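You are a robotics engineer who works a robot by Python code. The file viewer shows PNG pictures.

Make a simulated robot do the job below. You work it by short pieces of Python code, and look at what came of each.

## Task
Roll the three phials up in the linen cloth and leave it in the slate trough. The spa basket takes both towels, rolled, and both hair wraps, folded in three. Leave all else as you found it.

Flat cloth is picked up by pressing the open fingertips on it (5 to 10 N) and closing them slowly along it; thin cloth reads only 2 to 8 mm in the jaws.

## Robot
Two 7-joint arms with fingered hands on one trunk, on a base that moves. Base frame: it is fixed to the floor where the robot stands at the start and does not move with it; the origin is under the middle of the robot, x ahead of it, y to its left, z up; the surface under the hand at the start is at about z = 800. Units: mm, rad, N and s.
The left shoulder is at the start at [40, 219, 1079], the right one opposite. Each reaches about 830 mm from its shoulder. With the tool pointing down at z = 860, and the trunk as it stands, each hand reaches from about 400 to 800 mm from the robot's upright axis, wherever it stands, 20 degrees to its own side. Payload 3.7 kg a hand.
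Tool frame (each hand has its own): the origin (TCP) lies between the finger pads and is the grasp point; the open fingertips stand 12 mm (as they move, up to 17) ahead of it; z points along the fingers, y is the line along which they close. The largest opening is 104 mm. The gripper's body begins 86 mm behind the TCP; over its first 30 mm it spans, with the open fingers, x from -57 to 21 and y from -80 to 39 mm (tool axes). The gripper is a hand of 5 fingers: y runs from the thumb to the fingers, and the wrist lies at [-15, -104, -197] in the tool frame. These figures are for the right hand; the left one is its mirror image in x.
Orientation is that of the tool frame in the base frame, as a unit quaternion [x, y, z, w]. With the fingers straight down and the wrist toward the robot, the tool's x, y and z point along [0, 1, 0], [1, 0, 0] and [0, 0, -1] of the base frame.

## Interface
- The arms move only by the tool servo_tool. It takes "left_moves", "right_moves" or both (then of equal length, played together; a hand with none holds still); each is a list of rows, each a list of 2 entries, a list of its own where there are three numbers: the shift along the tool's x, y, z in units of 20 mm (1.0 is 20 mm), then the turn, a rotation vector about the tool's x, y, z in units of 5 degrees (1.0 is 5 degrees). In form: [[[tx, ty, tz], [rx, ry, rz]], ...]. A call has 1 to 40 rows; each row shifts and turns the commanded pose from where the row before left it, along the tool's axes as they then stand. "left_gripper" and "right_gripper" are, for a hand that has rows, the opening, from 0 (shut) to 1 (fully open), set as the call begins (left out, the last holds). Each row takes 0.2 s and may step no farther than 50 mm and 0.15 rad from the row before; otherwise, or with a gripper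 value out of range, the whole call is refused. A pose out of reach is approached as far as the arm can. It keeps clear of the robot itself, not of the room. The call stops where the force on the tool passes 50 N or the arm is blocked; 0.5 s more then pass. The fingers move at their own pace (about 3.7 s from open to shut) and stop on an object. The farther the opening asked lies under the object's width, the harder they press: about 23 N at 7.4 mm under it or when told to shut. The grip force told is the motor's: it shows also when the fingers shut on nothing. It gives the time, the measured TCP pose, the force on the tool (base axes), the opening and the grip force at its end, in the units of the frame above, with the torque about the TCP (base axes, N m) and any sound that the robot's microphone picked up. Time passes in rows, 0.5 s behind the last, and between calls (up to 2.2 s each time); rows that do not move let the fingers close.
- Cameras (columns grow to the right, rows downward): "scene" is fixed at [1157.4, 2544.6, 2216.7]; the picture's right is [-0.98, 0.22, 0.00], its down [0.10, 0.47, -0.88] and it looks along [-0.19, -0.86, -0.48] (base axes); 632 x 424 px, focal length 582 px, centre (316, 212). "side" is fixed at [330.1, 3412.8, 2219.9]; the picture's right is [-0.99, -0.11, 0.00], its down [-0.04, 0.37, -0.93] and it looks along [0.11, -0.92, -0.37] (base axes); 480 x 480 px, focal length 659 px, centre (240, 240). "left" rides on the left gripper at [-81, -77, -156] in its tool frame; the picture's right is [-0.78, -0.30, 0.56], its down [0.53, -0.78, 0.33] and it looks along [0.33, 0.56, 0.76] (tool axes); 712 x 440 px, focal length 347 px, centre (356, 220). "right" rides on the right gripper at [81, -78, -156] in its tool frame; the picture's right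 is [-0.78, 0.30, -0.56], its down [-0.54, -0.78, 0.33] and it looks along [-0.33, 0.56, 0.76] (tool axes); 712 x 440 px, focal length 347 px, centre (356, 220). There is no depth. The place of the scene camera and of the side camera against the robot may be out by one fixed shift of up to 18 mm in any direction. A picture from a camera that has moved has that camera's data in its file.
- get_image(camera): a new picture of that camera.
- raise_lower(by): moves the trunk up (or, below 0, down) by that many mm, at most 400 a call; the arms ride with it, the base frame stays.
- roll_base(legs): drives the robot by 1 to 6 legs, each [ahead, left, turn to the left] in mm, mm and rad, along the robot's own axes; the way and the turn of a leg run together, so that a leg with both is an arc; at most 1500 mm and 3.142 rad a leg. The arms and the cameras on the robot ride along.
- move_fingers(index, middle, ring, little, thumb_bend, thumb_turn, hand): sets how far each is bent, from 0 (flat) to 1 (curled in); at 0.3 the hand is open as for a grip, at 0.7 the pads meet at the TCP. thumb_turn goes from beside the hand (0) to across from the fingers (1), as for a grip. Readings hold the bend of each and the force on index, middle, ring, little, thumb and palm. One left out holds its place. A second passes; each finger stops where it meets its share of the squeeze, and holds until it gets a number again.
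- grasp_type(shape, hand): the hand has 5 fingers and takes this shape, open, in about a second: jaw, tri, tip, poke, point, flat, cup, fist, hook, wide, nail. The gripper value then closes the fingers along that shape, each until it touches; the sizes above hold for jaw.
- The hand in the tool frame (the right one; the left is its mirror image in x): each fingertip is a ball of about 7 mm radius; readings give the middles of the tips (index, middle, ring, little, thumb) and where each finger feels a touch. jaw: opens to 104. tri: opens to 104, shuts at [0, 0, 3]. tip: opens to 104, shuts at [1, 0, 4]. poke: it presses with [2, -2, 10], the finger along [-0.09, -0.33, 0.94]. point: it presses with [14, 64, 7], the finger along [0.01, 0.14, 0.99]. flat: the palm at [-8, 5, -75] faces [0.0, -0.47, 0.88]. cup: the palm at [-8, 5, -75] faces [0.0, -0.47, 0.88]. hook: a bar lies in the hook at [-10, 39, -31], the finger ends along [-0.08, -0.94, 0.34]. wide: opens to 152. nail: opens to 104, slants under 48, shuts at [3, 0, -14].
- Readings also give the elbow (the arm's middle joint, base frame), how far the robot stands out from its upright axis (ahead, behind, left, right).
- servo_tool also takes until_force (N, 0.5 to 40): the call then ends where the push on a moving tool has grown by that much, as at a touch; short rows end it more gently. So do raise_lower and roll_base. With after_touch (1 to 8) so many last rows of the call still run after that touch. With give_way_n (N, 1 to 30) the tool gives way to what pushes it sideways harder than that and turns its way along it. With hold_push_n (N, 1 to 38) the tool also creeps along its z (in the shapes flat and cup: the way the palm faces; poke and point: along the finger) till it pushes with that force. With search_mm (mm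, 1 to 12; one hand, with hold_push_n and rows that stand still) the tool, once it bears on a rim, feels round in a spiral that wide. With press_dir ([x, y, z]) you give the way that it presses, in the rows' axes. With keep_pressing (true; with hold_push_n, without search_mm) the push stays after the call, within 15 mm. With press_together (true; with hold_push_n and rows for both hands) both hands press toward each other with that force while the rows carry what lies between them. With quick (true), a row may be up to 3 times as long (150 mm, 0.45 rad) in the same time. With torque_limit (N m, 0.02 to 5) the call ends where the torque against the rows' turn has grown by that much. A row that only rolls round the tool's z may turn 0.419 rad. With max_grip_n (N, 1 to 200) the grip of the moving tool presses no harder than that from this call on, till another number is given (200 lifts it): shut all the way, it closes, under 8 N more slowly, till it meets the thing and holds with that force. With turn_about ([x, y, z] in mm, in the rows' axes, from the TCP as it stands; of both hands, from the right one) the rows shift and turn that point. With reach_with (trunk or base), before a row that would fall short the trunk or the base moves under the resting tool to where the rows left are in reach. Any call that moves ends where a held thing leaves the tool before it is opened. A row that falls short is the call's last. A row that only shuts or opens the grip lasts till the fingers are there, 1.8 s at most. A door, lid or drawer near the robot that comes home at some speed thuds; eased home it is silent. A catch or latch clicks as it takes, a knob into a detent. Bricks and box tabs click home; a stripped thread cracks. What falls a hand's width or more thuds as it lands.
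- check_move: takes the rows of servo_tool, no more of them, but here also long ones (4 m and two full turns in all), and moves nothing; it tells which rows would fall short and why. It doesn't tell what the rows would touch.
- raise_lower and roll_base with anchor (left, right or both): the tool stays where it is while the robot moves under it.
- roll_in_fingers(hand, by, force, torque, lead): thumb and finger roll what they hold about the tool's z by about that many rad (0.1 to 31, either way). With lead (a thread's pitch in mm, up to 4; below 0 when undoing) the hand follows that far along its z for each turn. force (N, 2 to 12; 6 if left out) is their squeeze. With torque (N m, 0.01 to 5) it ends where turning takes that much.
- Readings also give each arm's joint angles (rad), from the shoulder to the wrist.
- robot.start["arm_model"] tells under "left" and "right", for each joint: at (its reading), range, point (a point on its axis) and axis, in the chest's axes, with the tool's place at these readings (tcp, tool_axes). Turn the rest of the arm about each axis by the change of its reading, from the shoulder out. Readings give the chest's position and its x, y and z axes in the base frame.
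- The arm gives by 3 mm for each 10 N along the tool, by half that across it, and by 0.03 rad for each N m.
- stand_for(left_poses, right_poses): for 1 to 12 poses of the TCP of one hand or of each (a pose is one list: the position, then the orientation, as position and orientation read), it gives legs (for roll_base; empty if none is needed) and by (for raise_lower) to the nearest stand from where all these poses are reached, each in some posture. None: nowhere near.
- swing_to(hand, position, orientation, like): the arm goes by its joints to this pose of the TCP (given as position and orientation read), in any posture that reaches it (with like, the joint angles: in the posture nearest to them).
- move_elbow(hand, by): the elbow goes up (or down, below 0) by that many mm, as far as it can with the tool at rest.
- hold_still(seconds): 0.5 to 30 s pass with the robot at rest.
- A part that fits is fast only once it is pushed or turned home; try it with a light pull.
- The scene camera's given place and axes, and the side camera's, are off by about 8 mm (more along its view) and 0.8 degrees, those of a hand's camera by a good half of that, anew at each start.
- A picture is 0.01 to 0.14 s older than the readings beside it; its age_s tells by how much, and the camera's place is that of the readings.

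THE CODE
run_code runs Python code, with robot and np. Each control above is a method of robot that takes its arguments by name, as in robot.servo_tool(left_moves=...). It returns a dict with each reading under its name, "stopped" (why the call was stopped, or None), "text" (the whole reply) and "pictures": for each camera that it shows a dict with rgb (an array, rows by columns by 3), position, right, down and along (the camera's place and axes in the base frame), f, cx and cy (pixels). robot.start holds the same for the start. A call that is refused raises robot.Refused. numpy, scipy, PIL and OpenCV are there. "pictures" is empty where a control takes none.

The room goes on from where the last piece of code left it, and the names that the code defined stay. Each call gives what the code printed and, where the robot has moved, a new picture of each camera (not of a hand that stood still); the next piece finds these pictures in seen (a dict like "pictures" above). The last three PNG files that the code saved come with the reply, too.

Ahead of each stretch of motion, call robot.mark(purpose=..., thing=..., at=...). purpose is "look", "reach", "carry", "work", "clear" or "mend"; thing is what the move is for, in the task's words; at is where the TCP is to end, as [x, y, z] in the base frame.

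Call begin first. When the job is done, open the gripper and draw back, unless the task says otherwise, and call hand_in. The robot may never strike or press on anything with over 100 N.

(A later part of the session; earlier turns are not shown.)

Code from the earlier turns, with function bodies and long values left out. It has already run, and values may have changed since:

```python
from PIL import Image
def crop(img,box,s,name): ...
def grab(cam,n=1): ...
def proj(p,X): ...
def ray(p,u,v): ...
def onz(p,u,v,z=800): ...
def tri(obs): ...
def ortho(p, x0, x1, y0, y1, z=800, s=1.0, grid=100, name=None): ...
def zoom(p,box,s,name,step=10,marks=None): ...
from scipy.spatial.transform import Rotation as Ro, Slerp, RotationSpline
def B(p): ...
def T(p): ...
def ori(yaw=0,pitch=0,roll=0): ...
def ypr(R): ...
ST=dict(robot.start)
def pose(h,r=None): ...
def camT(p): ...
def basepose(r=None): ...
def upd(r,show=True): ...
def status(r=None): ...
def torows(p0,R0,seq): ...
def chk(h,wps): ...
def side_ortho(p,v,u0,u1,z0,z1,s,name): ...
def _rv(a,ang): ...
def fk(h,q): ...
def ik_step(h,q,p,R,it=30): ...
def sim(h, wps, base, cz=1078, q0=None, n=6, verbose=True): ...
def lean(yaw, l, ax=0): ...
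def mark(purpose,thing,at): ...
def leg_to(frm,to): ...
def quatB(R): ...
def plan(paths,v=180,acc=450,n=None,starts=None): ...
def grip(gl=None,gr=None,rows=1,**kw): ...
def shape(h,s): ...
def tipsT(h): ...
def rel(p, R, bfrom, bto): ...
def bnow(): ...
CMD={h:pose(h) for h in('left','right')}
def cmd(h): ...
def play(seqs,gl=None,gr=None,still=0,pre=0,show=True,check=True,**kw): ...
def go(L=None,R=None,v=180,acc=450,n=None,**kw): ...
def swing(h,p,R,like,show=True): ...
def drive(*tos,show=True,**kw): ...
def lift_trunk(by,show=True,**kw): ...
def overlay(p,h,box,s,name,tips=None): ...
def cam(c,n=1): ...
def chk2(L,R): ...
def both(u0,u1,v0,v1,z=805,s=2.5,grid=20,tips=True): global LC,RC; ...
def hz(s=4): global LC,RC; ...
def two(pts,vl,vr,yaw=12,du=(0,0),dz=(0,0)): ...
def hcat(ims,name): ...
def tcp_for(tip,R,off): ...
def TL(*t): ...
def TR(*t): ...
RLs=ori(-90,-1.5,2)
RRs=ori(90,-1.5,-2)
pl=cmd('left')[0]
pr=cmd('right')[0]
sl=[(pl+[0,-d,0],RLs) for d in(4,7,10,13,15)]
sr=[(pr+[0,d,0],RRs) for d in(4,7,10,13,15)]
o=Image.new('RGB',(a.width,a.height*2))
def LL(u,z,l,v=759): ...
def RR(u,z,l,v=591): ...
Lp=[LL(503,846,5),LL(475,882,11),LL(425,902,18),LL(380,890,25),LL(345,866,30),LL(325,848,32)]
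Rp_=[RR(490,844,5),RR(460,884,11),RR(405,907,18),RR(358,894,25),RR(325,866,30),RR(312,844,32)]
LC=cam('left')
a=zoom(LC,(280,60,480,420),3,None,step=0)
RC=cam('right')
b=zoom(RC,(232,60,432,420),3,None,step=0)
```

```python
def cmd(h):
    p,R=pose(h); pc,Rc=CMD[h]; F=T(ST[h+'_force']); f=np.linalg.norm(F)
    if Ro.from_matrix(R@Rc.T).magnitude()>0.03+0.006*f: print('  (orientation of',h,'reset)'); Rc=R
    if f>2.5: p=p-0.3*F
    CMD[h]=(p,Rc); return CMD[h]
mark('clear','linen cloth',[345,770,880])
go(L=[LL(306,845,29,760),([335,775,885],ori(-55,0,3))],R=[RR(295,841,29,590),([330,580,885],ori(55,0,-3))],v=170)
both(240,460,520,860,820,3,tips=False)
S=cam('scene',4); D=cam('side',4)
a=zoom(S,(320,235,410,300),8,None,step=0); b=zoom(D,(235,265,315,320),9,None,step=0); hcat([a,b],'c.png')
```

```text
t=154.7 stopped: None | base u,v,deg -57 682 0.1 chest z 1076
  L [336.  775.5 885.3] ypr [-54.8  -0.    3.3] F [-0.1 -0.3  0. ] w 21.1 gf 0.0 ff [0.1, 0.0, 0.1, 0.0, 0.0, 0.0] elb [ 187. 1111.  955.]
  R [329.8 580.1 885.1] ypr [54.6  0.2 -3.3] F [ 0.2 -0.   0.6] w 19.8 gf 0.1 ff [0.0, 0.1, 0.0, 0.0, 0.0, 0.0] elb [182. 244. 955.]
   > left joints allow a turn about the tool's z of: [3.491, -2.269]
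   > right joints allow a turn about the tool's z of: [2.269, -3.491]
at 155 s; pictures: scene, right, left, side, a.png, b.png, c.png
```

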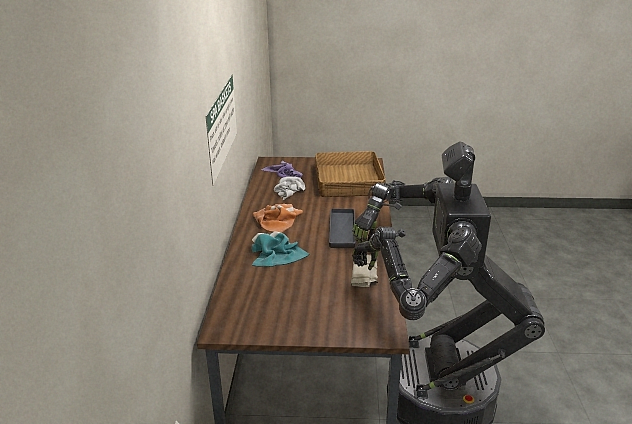

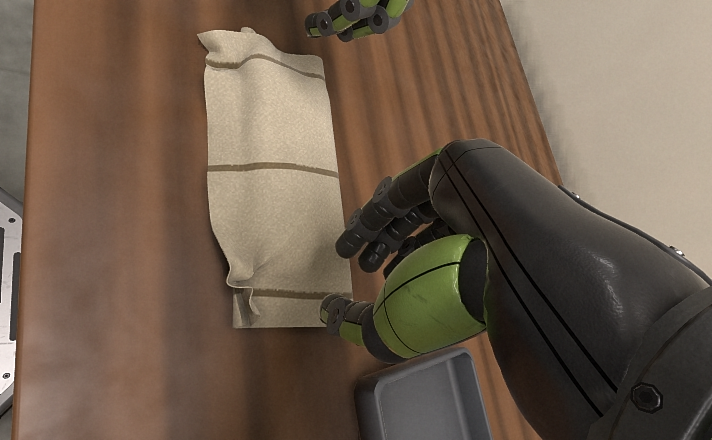

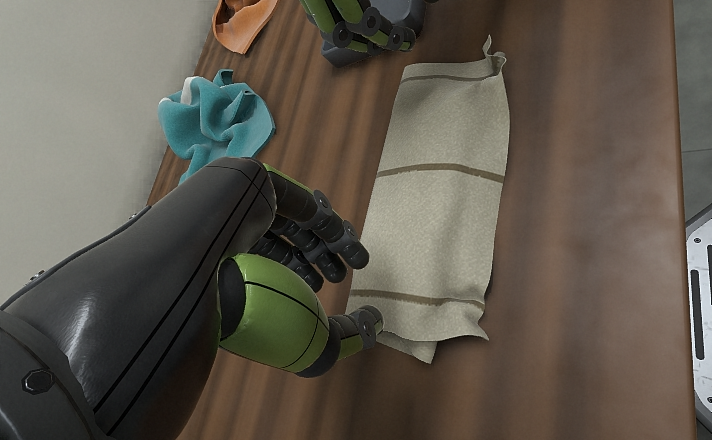

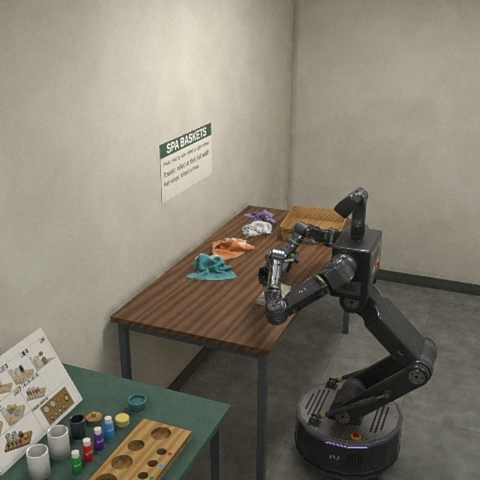

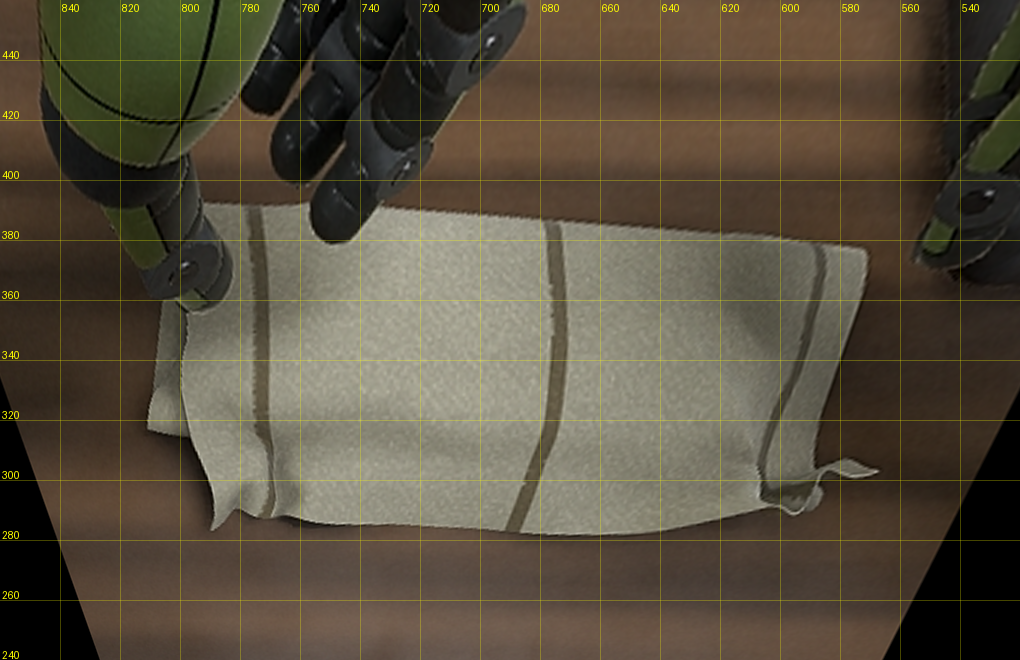

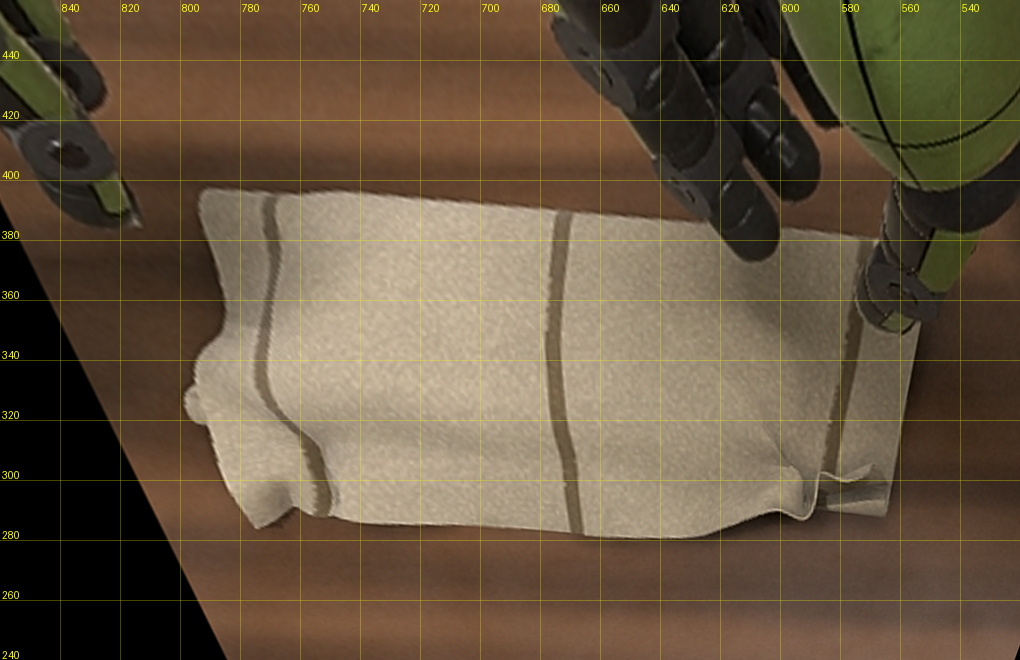

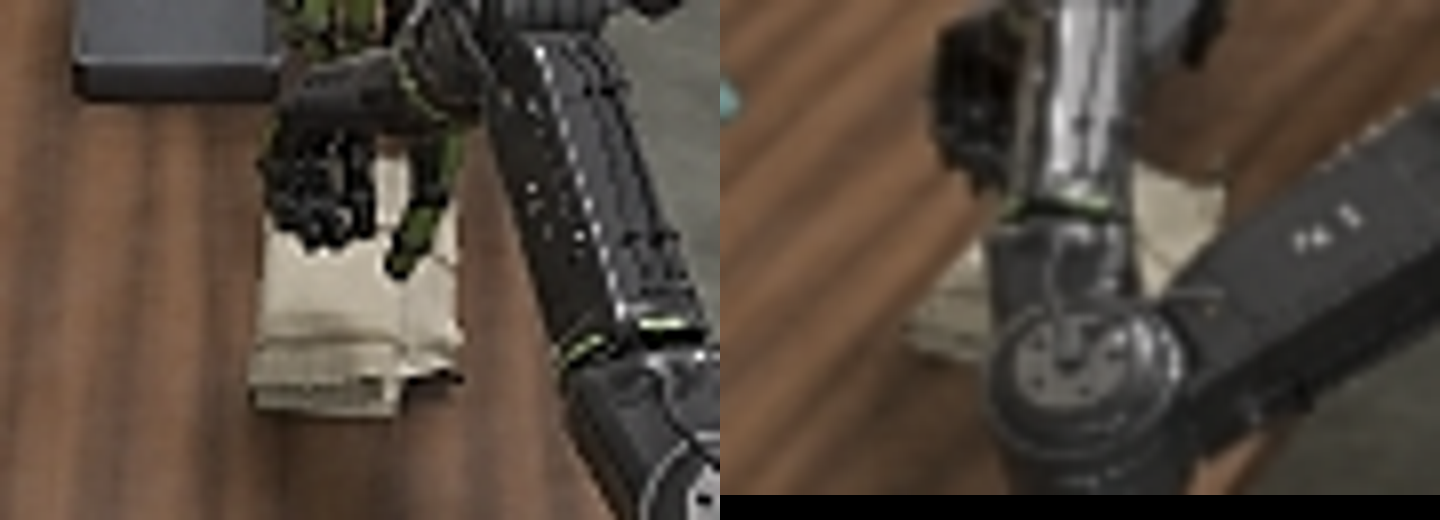

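```python
Rr=ori(-5,0)
mark('reach','linen roll',[350,680,817])
Lw=[([370,850,900],ori(-45)),([400,905,910],ori(-35)),([402,910,910],ori(-35))]
Rw=[([345,630,885],ori(25)),([350,678,868],Rr),([350,680,848],Rr)]
print(chk2(Lw,Rw))
go(L=Lw,R=Rw,v=140,gr=0.88)
RC=cam('right'); ortho(RC,240,460,520,860,824,3,grid=20,name='a.png'); print(tipsT('right'))
```

```text
every row is in reach
t=158.6 stopped: None | base u,v,deg -57 682 0.1 chest z 1075
  L [401.8 909.7 909.6] ypr [-35.1   0.4  -0. ] F [ 0.3 -0.2 -0.3] w 21.1 gf 0.1 ff [0.1, 0.0, 0.0, 0.1, 0.0, 0.0] elb [ 130. 1167.  987.]
  R [350.2 680.4 847.6] ypr [-5.1  0.2 -0.1] F [0.2 0.1 0. ] w 89.4 gf 0.1 ff [0.0, 0.0, 0.0, 0.0, 0.0, 0.1] elb [ 284.  387. 1001.]
   > left joints allow a turn about the tool's z of: [3.142, -2.618]
   > right joints allow a turn about the tool's z of: [1.745, -4.538]
[[404.2 681.3 843.3]
 [402.  664.7 843.7]
 [400.9 647.7 847.8]
 [397.9 632.6 863.2]
 [296.4 685.3 844.1]]
at 159 s; pictures: scene, right, left, side, a.png
```

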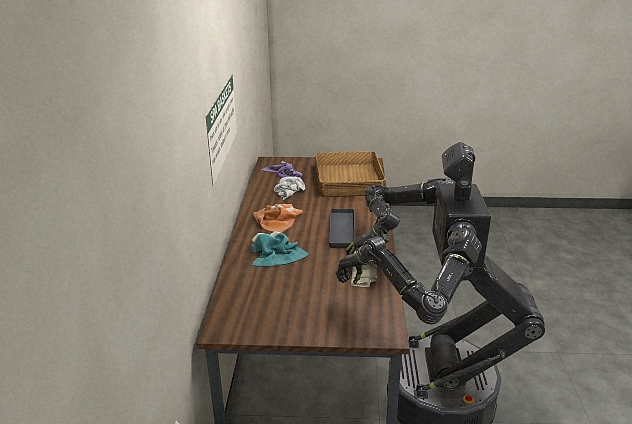

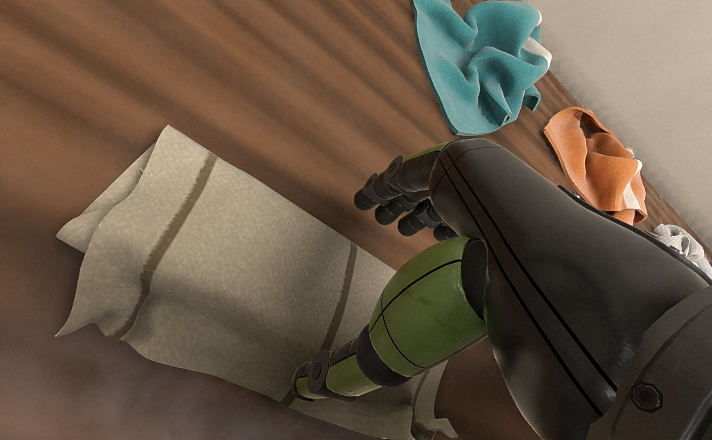

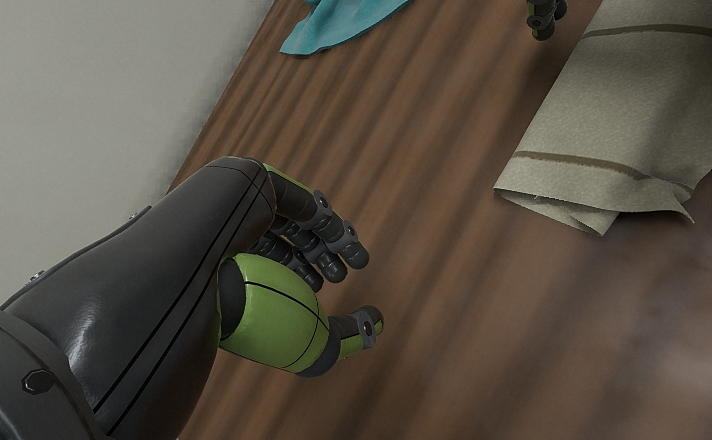

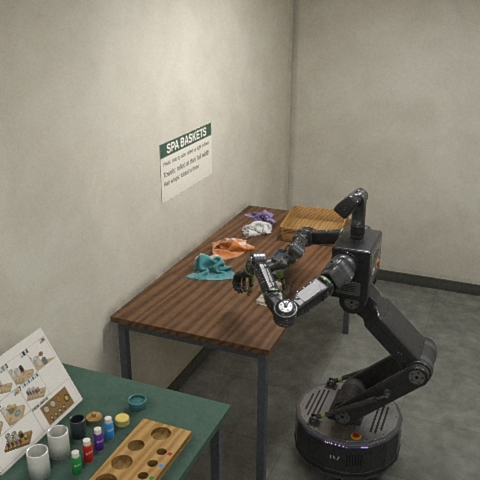

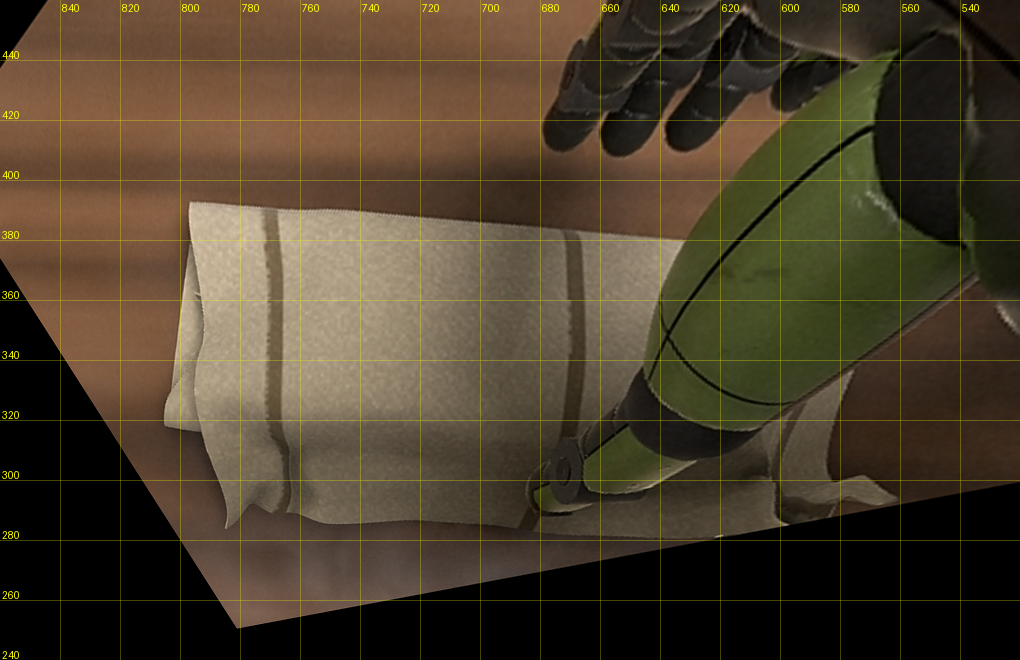

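```python
go(R=[([346,680,836],Rr),([346,680,817.5],Rr)],v=30,until_force=4,show=False)
status()
grip(gr=0.45,rows=6,max_grip_n=16)
print(ST['right_fingertips'])
RC=cam('right');LC=cam('left'); Image.fromarray(RC['rgb']).resize((1424,880)).save('a.png'); zoom(LC,(412,0,712,300),3,'b.png',step=0)
```

```text
t=160.2 stopped: None | base u,v,deg -57 682 0.1 chest z 1075
  L [401.9 909.7 909.7] ypr [-35.1   0.4  -0. ] F [-0.  -0.3 -0.1] w 21.1 gf 0.1 ff [0.0, 0.1, 0.1, 0.0, 0.0, 0.0] elb [ 130. 1167.  987.]
  R [346.1 679.4 817.5] ypr [-5.1  0.3 -0.1] F [0.2 0.1 0.3] w 89.4 gf 0.0 ff [0.1, 0.1, 0.0, 0.0, 0.0, 0.1] elb [282. 383. 998.]
   > right joints allow a turn about the tool's z of: [1.222, -4.538]
t=162.2 stopped: None | base u,v,deg -57 682 0.1 chest z 1075
  L [401.9 909.8 909.7] ypr [-35.1   0.4  -0. ] F [-0.1 -0.3 -0.1] w 21.1 gf 0.1 ff [0.0, 0.1, 0.1, 0.0, 0.1, 0.0] elb [ 130. 1167.  987.]
  R [345.8 679.2 817.8] ypr [-5.1  0.3 -0.1] F [-0.4 -0.6  0.6] w 65.0 gf 16.4 ff [0.3, 0.0, 0.3, 0.1, 0.4, 0.0] elb [282. 383. 998.]
   > right joints allow a turn about the tool's z of: [1.222, -4.538]
[[5.9, 41.4, 4.4], [-10.3, 40.9, 3.3], [-27.8, 40.3, 0.1], [-43.6, 35.7, -12.1], [1.4, -41.1, 3.5]]
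at 163 s; pictures: scene, right, side, a.png, b.png
```

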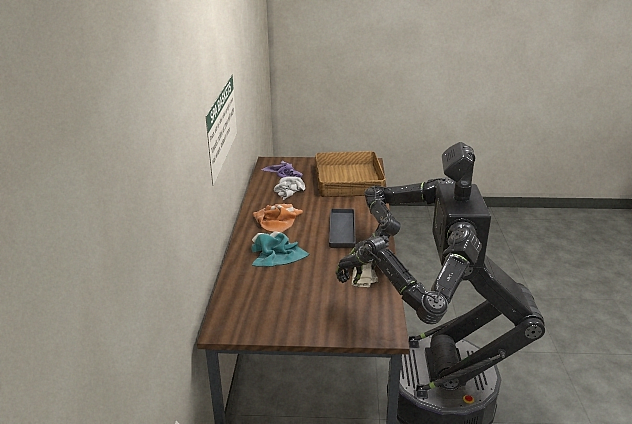

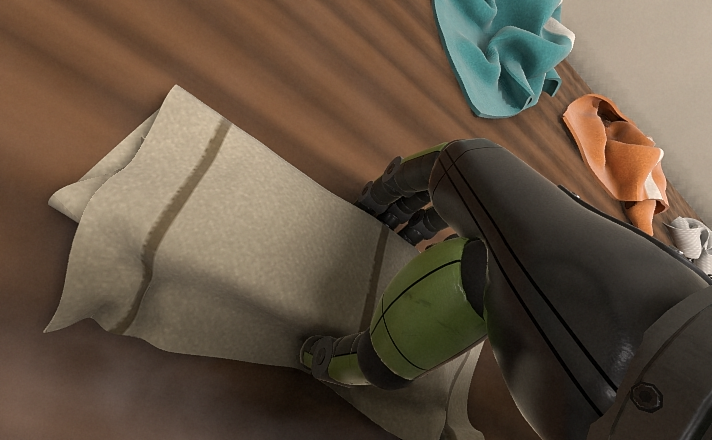

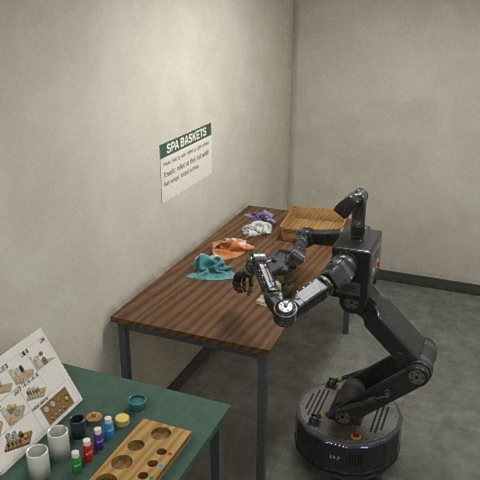

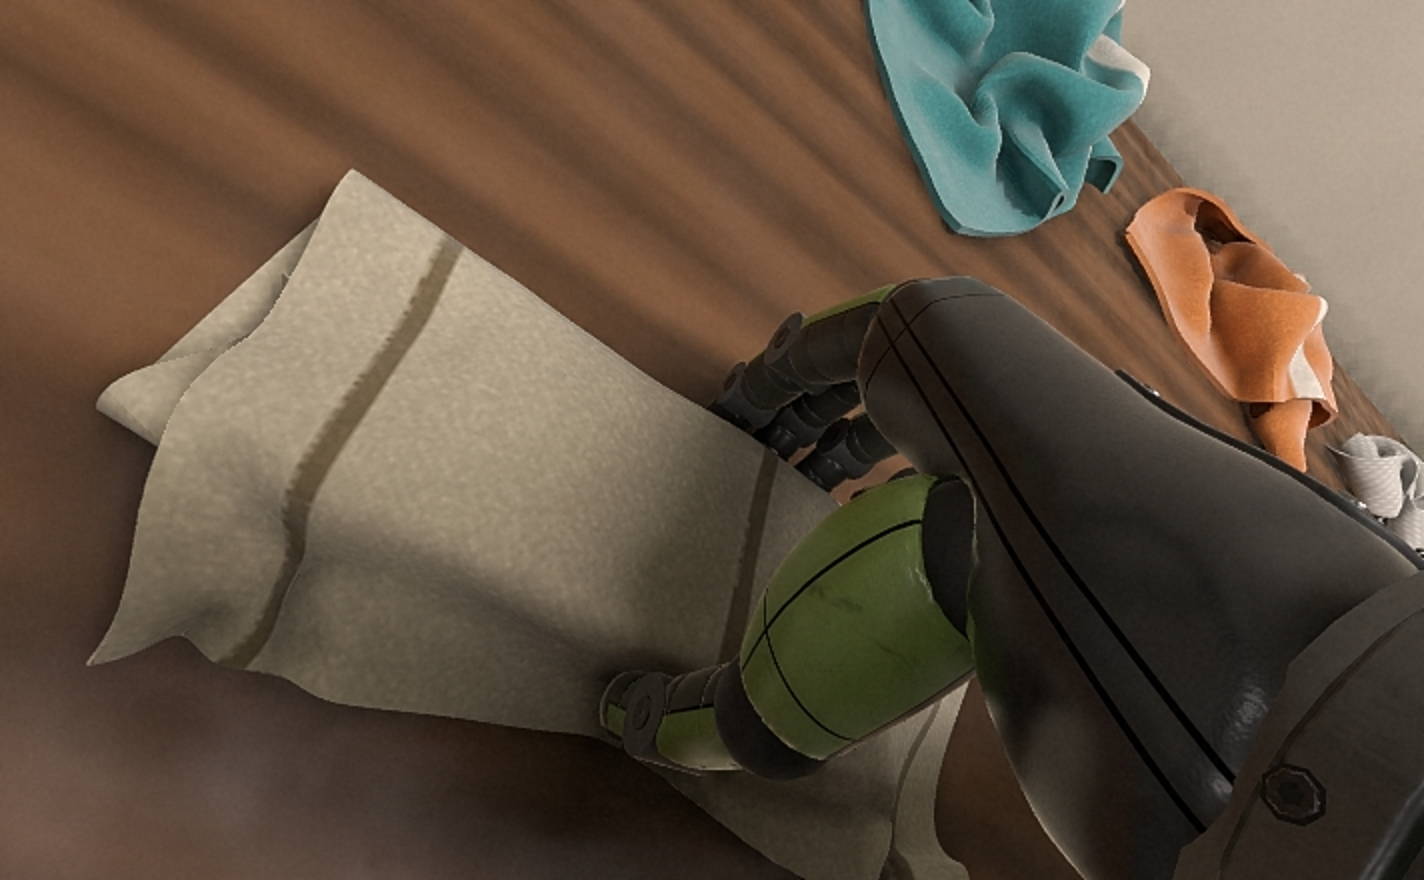

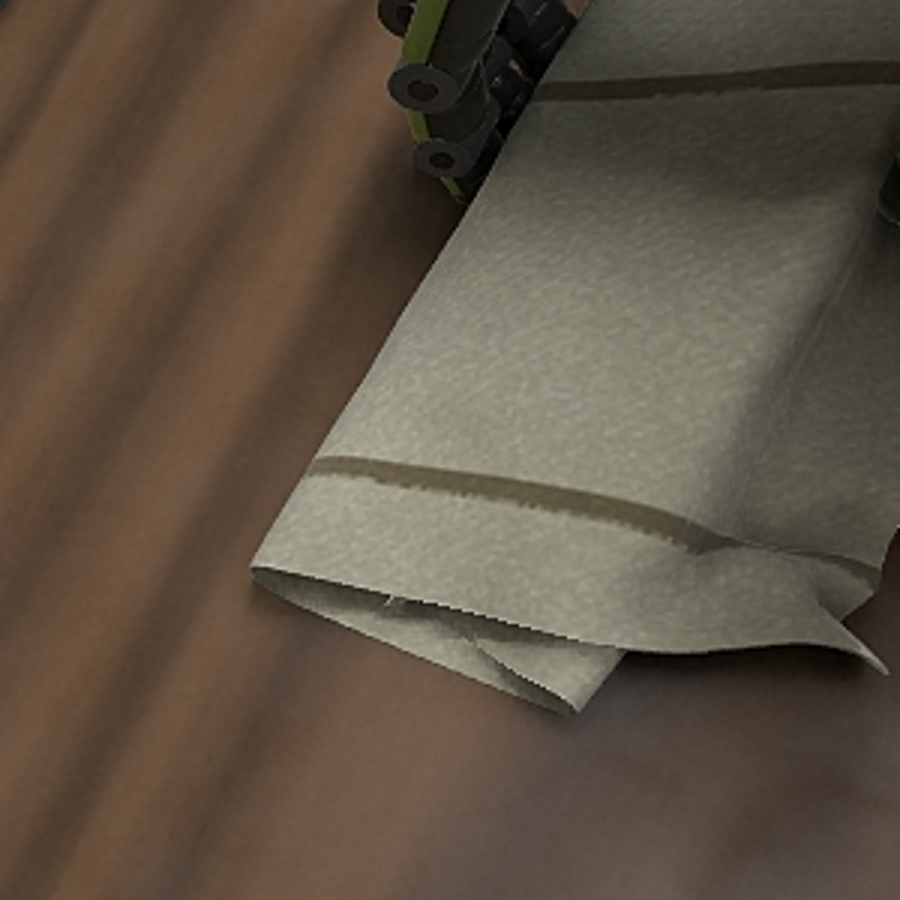

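```python
mark('carry','linen roll',[429,337,823])
go(R=[([346,680,842],Rr),([375,620,880],ori(-3,5)),([440,420,890],ori(0,18)),([450,340,880],ori(0,25))],v=130,acc=250)
RC=cam('right',2); ortho(RC,330,540,140,540,827,3,grid=20,name='a.png'); ortho(RC,330,540,140,540,806,3,grid=20,name='b.png')
S=cam('scene',4); zoom(S,(310,185,400,260),10,'c.png',step=0)
```

```text
t=167.7 stopped: None | base u,v,deg -57 682 0.1 chest z 1075
  L [401.8 908.8 910.1] ypr [-35.1   0.3   0. ] F [ 0.1 -0.1 -0.2] w 21.1 gf 0.1 ff [0.0, 0.0, 0.0, 0.1, 0.1, 0.1] elb [ 130. 1169.  990.]
  R [449.3 340.1 879.9] ypr [-0.2 25.3  0.2] F [-0.  -0.3 -2.1] w 65.0 gf 16.4 ff [0.3, 0.1, 0.2, 0.0, 0.4, 0.1] elb [  40.  149. 1060.]
   > right joints allow a turn about the tool's z of: [2.094, -0.349]
at 168 s; pictures: scene, right, side, a.png, b.png, c.png
```

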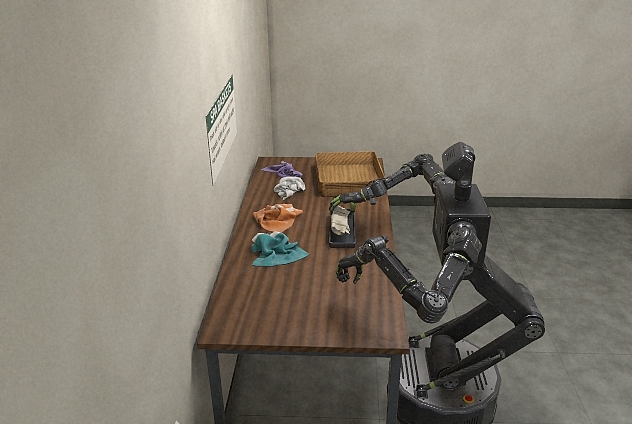

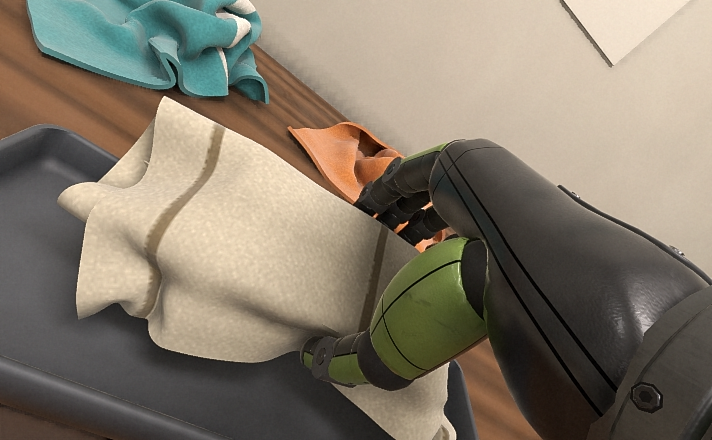

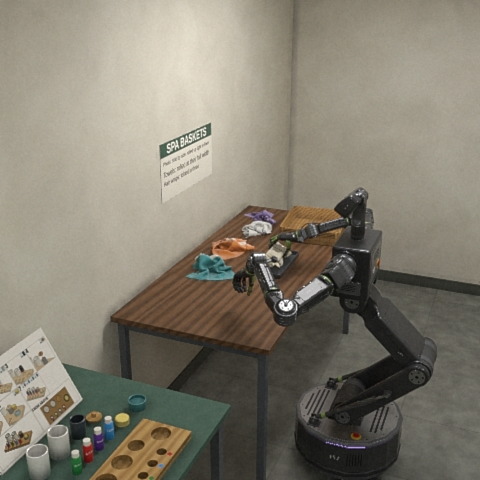

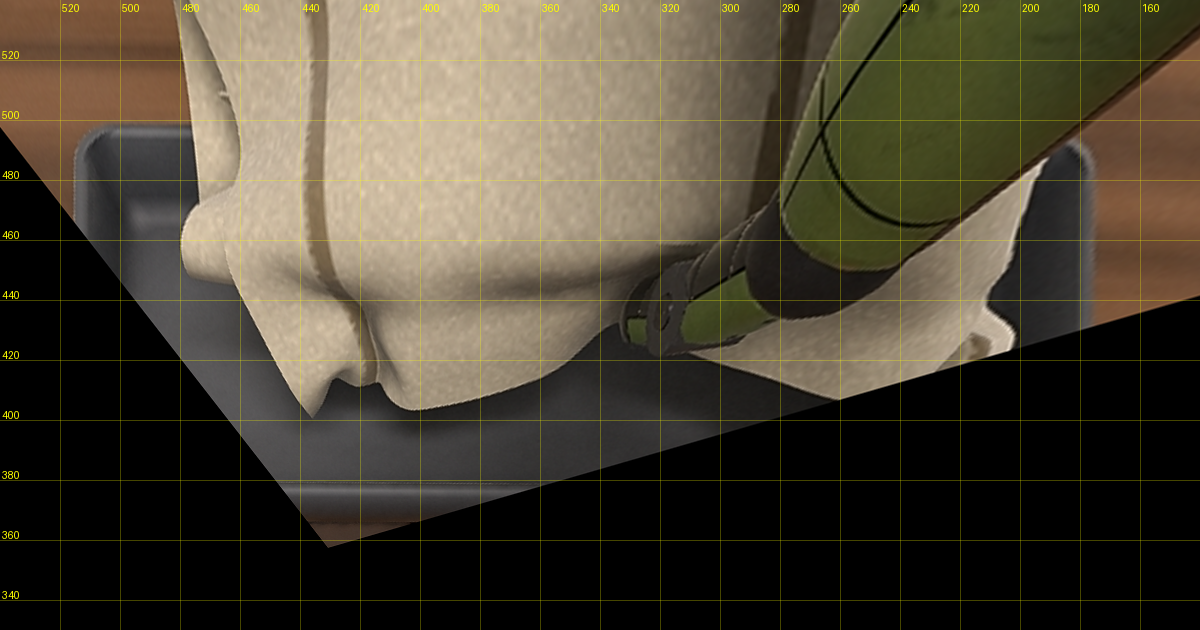

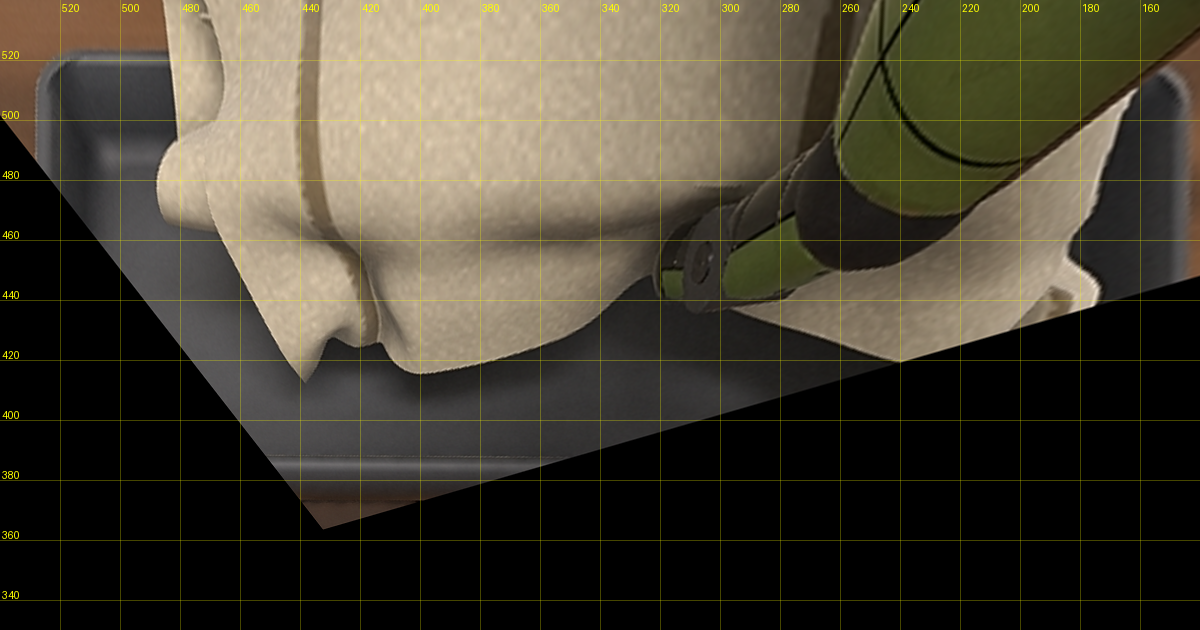

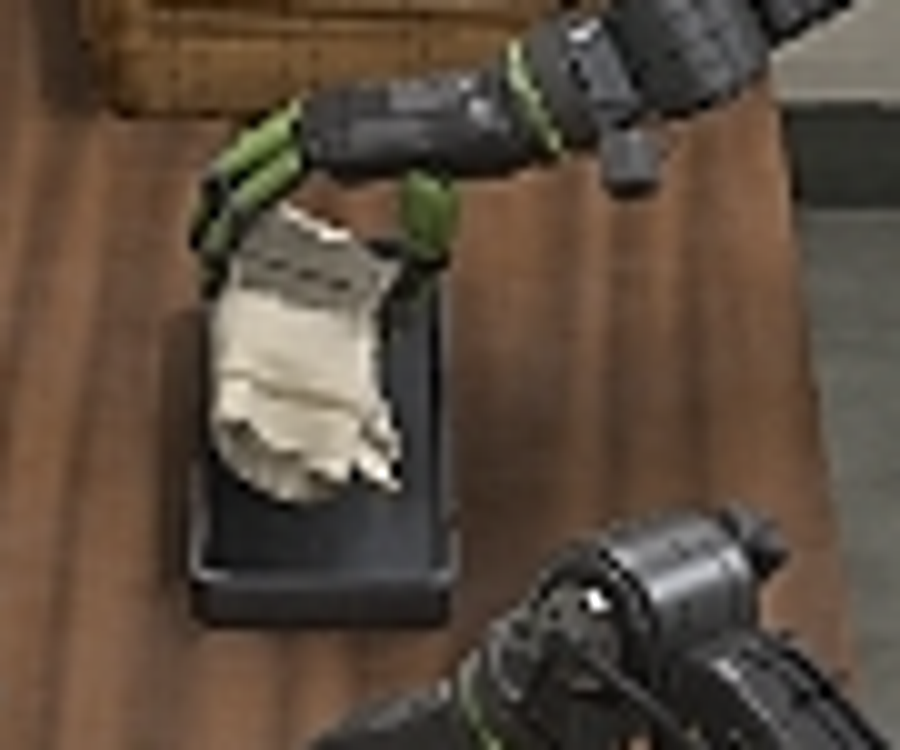

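```python
go(R=[([452,343,850],ori(0,25)),([446,343,842],ori(0,24)),([433,343,837],ori(0,15)),([431,343,829],ori(0,2))],v=45,acc=200,until_force=6)
go(R=[([431,343,815],ori(0,2))],v=12,until_force=3)
print(tipsT('right'))
RC=cam('right',1); Image.fromarray(RC['rgb']).resize((1424,880)).save('a.png')
S=cam('scene',4); zoom(S,(310,185,400,260),10,'c.png',step=0)
```

```text
t=172.1 stopped: stopped in row 15 (right hand): the force on the tool changed by as much as was asked; the commanded pose now lies on the row's line, as far along as the tool got | base u,v,deg -57 682 0.1 chest z 1076
  L [401.6 909.1 910.1] ypr [-35.1   0.4  -0. ] F [ 0.2 -0.4 -0.3] w 21.1 gf 0.0 ff [0.0, 0.1, 0.0, 0.1, 0.0, 0.0] elb [ 129. 1169.  991.]
  R [432.3 343.8 838.7] ypr [ 0.  10.  -0.3] F [ 0.4 -0.1  2. ] w 63.4 gf 4.7 ff [0.2, 0.0, 0.0, 0.0, 2.3, 0.0] elb [  63.  154. 1060.]
   > right joints allow a turn about the tool's z of: [2.269, -3.491]
   > stopped in row 15 (right hand): the force on the tool changed by as much as was asked; the commanded pose now lies on the row's line, as far along as the tool got
t=174.2 stopped: stopped in row 4 (right hand): the force on the tool changed by as much as was asked; the commanded pose now lies on the row's line, as far along as the tool got | base u,v,deg -57 682 0.1 chest z 1076
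  L [401.7 909.  910.1] ypr [-35.1   0.4  -0. ] F [ 0.2 -0.4 -0.3] w 21.1 gf 0.0 ff [0.1, 0.0, 0.0, 0.0, 0.0, 0.0] elb [ 129. 1169.  991.]
  R [432.6 343.2 838.2] ypr [-0.1  8.2  0.2] F [0.3 0.4 1.5] w 63.0 gf 4.9 ff [0.1, 0.0, 0.0, 0.0, 2.3, 0.1] elb [  67.  155. 1060.]
   > right joints allow a turn about the tool's z of: [2.269, -3.491]
   > stopped in row 4 (right hand): the force on the tool changed by as much as was asked; the commanded pose now lies on the row's line, as far along as the tool got
[[472.8 348.6 839.7]
 [472.4 332.1 840.1]
 [470.6 315.3 843.3]
 [466.2 300.4 855.1]
 [394.6 342.2 829.7]]
at 174 s; pictures: scene, right, side, a.png, c.png
```

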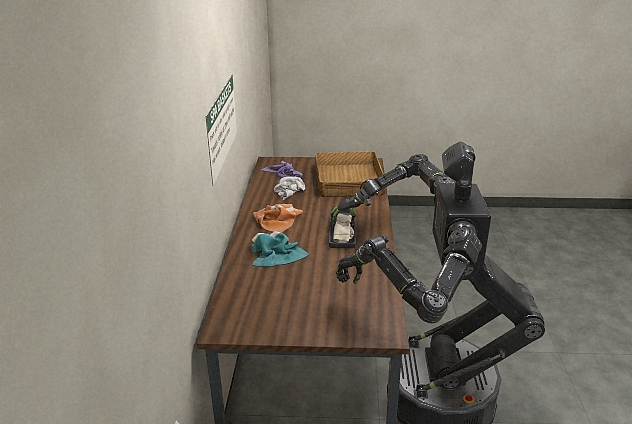

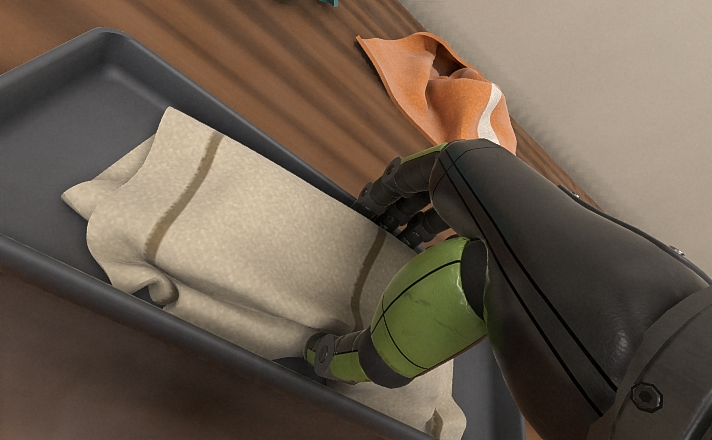

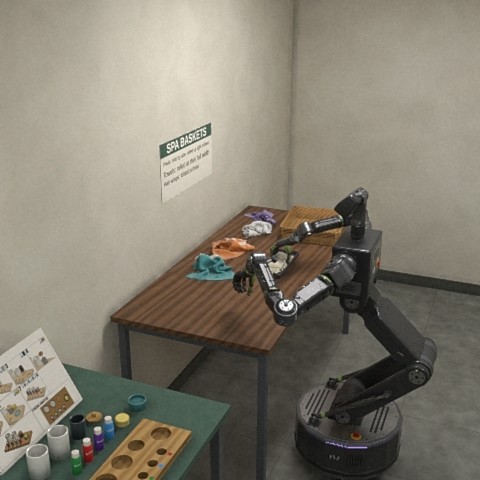

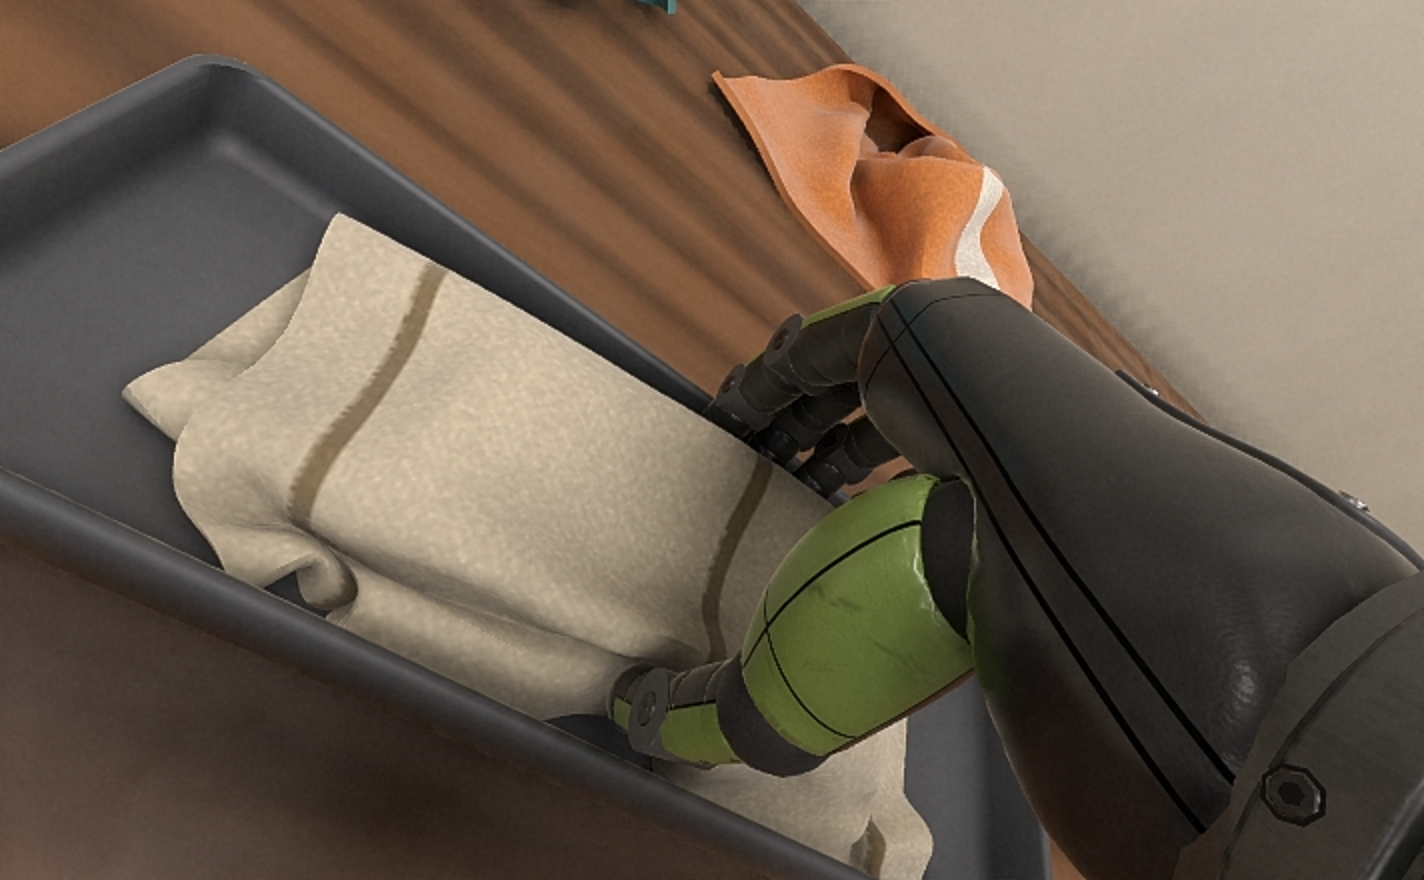

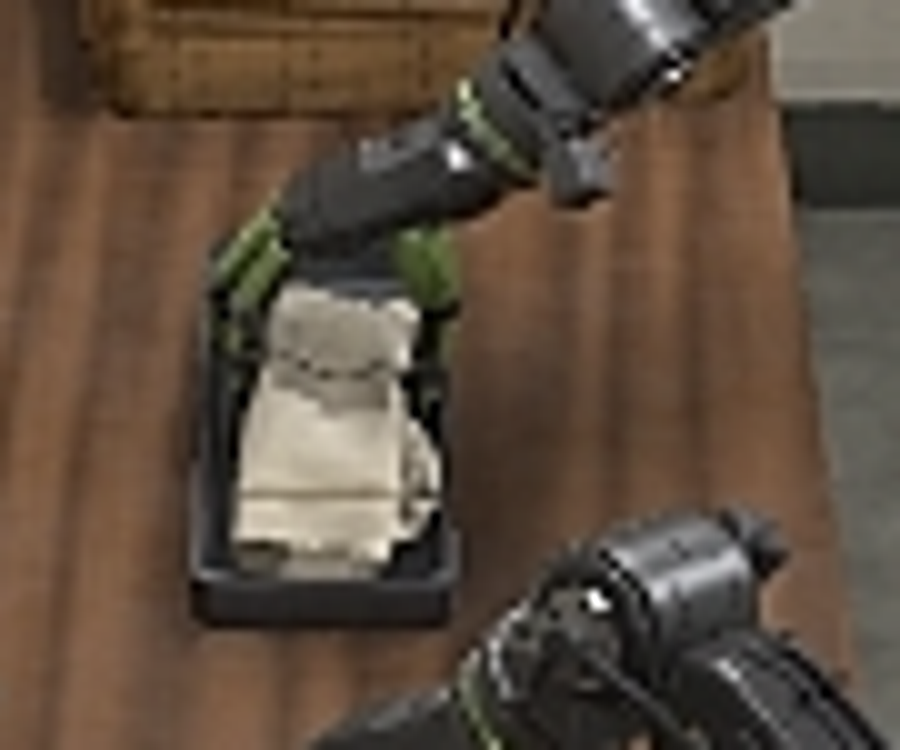

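```python
p,R=cmd('right'); c=p+R@np.array([0,-35,16.5]); R1_=ori(0,0)
go(R=[(c-R1_@np.array([0,-35,16.5])+[0,0,0.5],R1_)],v=25,until_force=4)
print(tipsT('right'))
RC=cam('right',1); Image.fromarray(RC['rgb']).resize((1424,880)).save('a.png'); ortho(RC,330,540,140,540,832,3,grid=20,name='b.png')
S=cam('scene',4); zoom(S,(310,185,400,260),10,'c.png',step=0)
```

```text
t=176.3 stopped: None | base u,v,deg -57 682 0.1 chest z 1076
  L [401.9 909.1 910. ] ypr [-35.1   0.4  -0. ] F [ 0.1 -0.5 -0.3] w 21.1 gf 0.0 ff [0.0, 0.1, 0.0, 0.0, 0.0, 0.1] elb [ 129. 1169.  991.]
  R [435.  343.7 834. ] ypr [-0.  -0.2  0.1] F [ 1.1 -0.   1.8] w 63.0 gf 5.3 ff [0.2, 0.1, 0.0, 0.1, 2.2, 0.0] elb [  90.  162. 1061.]
   > right joints allow a turn about the tool's z of: [2.443, -3.316]
[[474.9 349.2 829.6]
 [474.6 332.7 830. ]
 [473.3 315.9 833.5]
 [470.7 300.9 845.9]
 [396.1 342.7 831.1]]
at 178 s; pictures: scene, right, side, a.png, b.png, c.png
```

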